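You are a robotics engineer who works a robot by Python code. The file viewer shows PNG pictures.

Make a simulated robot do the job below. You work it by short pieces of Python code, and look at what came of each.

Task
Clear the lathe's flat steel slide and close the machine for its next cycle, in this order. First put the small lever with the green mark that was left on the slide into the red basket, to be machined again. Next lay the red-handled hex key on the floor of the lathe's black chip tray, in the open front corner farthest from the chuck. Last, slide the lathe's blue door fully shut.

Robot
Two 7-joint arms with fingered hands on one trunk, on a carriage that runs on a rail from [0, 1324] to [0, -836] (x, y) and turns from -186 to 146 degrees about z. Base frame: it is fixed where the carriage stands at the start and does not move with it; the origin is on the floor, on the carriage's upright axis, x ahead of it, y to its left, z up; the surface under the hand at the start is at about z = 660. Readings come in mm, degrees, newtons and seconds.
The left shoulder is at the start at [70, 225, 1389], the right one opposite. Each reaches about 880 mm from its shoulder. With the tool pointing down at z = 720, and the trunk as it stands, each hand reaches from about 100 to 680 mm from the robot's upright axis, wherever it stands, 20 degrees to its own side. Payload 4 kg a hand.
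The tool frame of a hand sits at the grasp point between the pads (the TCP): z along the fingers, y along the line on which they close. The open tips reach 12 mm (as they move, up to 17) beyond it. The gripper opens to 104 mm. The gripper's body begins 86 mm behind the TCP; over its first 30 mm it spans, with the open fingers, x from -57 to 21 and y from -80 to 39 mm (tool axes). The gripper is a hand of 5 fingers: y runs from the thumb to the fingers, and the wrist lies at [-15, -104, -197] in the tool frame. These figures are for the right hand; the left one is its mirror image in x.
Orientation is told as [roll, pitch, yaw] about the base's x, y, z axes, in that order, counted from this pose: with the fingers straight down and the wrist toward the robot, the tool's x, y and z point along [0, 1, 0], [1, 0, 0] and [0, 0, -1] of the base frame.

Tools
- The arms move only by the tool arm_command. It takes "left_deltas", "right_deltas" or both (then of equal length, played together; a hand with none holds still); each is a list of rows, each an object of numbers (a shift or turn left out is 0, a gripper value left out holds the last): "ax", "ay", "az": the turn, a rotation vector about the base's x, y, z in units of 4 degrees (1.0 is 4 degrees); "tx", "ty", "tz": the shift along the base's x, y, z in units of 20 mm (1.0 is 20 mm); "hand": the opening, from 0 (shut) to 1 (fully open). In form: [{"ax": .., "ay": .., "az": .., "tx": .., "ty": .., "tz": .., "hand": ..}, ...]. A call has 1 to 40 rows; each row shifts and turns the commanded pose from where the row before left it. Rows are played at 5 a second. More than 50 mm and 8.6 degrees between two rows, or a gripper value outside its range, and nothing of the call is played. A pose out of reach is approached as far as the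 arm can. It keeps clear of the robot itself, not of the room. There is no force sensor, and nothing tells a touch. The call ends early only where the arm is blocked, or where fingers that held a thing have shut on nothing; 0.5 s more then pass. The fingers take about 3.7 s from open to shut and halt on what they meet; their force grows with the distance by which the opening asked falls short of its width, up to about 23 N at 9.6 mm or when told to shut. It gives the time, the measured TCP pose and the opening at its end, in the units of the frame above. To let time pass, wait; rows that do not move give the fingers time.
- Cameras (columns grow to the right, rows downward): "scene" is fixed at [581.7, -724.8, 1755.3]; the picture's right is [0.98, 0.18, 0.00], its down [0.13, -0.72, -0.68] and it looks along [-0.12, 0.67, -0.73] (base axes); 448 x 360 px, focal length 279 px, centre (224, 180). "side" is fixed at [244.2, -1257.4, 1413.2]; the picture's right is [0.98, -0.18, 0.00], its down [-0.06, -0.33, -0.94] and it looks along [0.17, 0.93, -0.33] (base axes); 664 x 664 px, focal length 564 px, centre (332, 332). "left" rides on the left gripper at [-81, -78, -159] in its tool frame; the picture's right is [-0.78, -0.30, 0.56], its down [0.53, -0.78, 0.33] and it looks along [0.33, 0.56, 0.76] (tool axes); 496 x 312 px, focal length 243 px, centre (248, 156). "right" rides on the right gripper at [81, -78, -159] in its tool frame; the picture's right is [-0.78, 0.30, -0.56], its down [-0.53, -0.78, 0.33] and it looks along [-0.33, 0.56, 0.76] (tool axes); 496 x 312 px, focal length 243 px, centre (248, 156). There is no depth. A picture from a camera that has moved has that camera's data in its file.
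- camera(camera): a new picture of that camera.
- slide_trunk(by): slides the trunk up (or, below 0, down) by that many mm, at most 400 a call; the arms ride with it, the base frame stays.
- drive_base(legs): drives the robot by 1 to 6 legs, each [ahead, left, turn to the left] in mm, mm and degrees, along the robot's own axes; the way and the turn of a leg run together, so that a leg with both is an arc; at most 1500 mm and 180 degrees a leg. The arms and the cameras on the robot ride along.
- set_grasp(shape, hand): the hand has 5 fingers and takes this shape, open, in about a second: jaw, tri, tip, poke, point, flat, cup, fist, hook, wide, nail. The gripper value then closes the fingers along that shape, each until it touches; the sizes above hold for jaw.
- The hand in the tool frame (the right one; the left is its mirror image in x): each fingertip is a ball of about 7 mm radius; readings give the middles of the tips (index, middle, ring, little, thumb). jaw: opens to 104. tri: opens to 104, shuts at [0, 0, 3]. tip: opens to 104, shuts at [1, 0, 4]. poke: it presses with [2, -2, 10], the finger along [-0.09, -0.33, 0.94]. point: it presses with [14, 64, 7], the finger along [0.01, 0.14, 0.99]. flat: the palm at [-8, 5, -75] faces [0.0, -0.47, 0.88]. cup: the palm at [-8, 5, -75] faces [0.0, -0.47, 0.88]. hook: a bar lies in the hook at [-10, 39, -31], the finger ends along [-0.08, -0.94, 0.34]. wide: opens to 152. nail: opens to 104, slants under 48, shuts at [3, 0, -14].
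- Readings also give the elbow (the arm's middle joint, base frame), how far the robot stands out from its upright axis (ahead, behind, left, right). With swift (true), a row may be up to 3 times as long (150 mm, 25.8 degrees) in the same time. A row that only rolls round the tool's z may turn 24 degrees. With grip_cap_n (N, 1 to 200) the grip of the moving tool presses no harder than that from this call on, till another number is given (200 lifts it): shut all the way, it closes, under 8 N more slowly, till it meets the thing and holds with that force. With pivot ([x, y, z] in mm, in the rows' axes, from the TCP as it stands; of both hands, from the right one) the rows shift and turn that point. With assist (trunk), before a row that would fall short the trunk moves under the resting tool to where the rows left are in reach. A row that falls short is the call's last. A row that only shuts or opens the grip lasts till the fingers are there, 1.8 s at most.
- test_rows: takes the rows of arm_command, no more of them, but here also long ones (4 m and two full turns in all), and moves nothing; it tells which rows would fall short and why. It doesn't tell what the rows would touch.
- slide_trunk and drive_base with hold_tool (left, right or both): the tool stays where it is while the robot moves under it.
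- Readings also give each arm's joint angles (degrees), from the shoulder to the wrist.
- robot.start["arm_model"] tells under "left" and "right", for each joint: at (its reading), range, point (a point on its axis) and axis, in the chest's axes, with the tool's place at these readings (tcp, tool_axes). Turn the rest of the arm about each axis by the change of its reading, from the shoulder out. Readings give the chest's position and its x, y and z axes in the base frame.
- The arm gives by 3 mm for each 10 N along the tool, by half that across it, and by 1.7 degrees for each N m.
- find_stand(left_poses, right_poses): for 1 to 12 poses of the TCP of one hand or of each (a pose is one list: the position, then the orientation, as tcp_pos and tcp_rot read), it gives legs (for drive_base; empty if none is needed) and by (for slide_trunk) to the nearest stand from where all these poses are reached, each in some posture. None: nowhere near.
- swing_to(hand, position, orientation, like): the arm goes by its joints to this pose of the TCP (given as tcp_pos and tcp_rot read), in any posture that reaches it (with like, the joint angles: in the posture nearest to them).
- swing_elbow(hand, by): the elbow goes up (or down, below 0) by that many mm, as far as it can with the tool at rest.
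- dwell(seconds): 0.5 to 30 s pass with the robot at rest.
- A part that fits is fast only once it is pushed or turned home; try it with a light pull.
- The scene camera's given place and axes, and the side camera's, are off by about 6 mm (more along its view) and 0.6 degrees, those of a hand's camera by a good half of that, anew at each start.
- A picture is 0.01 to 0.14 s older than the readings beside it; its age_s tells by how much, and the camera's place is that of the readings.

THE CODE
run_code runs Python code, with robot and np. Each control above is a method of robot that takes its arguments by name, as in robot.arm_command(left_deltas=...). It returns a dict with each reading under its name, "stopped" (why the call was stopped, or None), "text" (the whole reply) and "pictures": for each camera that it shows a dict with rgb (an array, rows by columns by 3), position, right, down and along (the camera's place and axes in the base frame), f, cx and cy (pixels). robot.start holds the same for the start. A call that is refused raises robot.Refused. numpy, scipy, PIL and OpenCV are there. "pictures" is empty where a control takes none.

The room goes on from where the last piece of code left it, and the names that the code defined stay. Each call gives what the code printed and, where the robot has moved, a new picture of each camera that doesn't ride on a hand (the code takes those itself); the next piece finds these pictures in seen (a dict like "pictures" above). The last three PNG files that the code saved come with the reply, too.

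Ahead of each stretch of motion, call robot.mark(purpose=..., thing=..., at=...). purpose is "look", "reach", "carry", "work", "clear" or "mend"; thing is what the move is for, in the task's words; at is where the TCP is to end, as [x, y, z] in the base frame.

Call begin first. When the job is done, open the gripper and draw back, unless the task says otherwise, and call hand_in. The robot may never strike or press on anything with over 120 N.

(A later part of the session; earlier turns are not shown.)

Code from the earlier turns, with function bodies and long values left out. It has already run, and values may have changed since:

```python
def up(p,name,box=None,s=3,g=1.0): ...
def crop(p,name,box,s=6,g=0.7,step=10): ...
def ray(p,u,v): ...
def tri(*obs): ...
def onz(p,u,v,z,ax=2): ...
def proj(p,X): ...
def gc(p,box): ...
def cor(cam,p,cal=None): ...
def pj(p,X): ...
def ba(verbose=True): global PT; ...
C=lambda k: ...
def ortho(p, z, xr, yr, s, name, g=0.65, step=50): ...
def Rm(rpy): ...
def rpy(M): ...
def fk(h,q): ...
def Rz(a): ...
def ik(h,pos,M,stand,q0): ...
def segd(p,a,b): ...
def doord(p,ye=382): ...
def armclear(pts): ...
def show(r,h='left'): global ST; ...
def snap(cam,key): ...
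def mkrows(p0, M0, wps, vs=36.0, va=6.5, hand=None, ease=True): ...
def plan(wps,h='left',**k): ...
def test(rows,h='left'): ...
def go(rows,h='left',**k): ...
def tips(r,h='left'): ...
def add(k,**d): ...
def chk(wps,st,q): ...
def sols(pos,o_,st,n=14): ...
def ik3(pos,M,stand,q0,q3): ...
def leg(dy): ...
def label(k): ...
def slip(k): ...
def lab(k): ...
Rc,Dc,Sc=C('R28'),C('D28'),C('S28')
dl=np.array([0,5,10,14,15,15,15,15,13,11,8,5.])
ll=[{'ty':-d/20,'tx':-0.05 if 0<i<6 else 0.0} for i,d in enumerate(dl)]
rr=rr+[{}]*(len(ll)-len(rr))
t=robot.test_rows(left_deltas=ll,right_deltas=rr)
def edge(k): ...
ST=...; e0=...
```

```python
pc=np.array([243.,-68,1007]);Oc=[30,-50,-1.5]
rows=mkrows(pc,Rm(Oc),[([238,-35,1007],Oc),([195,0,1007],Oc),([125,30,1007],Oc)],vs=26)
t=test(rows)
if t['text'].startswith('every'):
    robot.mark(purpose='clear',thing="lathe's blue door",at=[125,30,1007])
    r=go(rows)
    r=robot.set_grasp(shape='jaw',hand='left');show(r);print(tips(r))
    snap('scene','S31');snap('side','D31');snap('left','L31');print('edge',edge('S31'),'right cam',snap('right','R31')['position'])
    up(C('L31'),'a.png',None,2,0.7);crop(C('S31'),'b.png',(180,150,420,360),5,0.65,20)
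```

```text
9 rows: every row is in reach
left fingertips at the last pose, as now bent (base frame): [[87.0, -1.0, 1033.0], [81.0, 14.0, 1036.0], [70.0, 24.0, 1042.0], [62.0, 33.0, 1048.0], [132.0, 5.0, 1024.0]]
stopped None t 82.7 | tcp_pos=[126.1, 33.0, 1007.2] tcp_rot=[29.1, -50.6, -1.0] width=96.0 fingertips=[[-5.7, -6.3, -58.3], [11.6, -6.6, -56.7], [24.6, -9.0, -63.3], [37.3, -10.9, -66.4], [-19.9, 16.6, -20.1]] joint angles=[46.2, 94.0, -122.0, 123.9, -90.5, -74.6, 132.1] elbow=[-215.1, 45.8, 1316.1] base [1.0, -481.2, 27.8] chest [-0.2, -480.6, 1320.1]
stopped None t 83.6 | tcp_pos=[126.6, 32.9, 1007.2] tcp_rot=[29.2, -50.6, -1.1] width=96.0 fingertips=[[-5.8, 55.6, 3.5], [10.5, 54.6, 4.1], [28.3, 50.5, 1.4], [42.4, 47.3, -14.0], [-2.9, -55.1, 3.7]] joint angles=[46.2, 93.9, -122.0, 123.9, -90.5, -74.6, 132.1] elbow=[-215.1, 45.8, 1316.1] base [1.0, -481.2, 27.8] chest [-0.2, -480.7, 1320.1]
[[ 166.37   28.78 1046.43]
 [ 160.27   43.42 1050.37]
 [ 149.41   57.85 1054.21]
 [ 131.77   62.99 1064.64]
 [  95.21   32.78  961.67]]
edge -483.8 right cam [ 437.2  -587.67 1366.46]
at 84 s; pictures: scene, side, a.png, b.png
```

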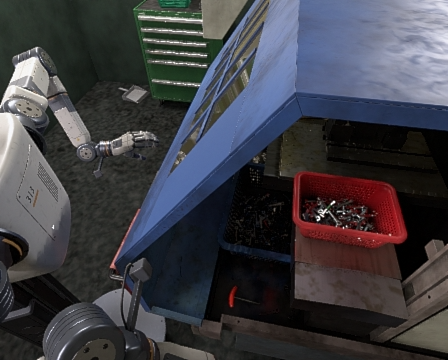

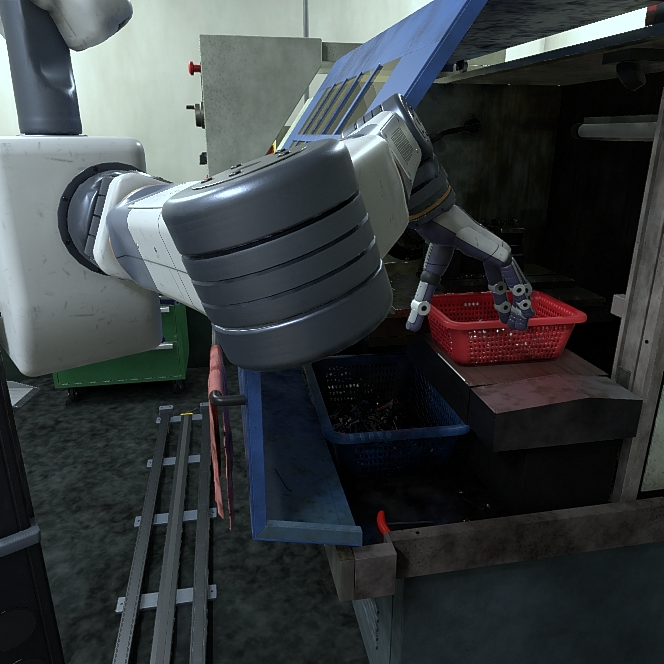

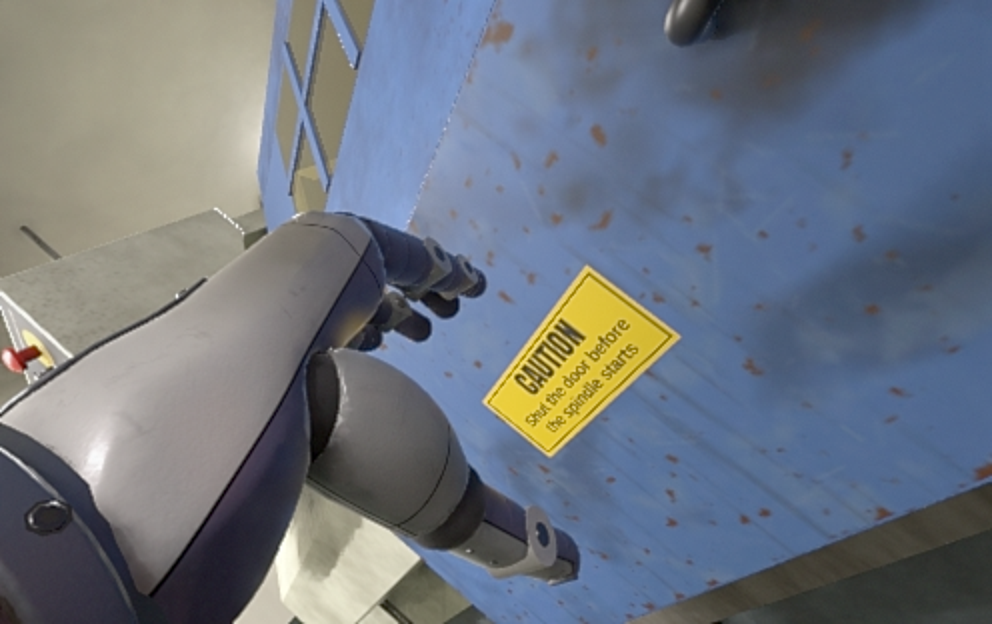

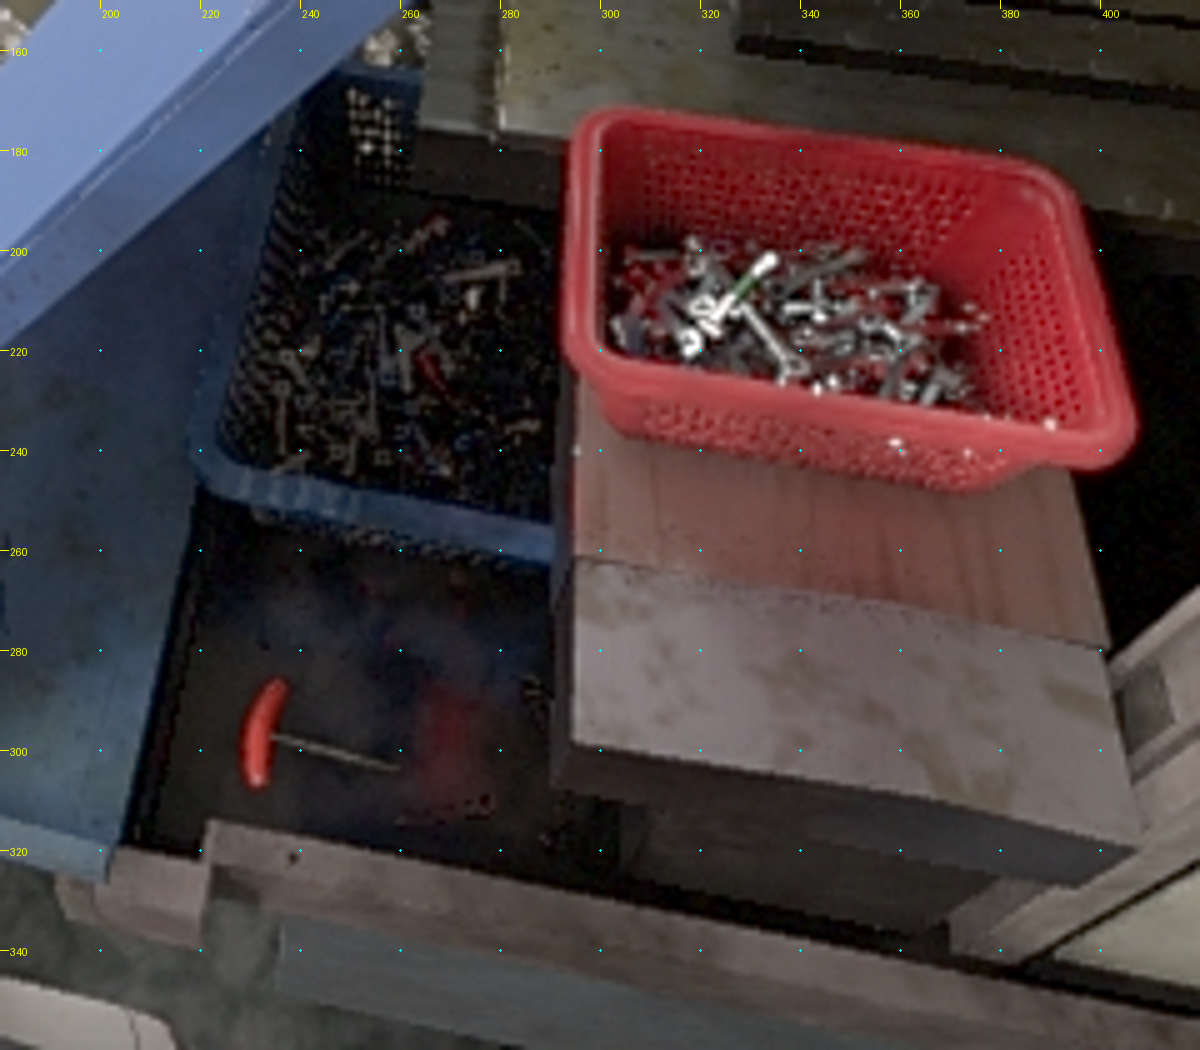

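Request:
hand_in()

```text
Handed in.
```

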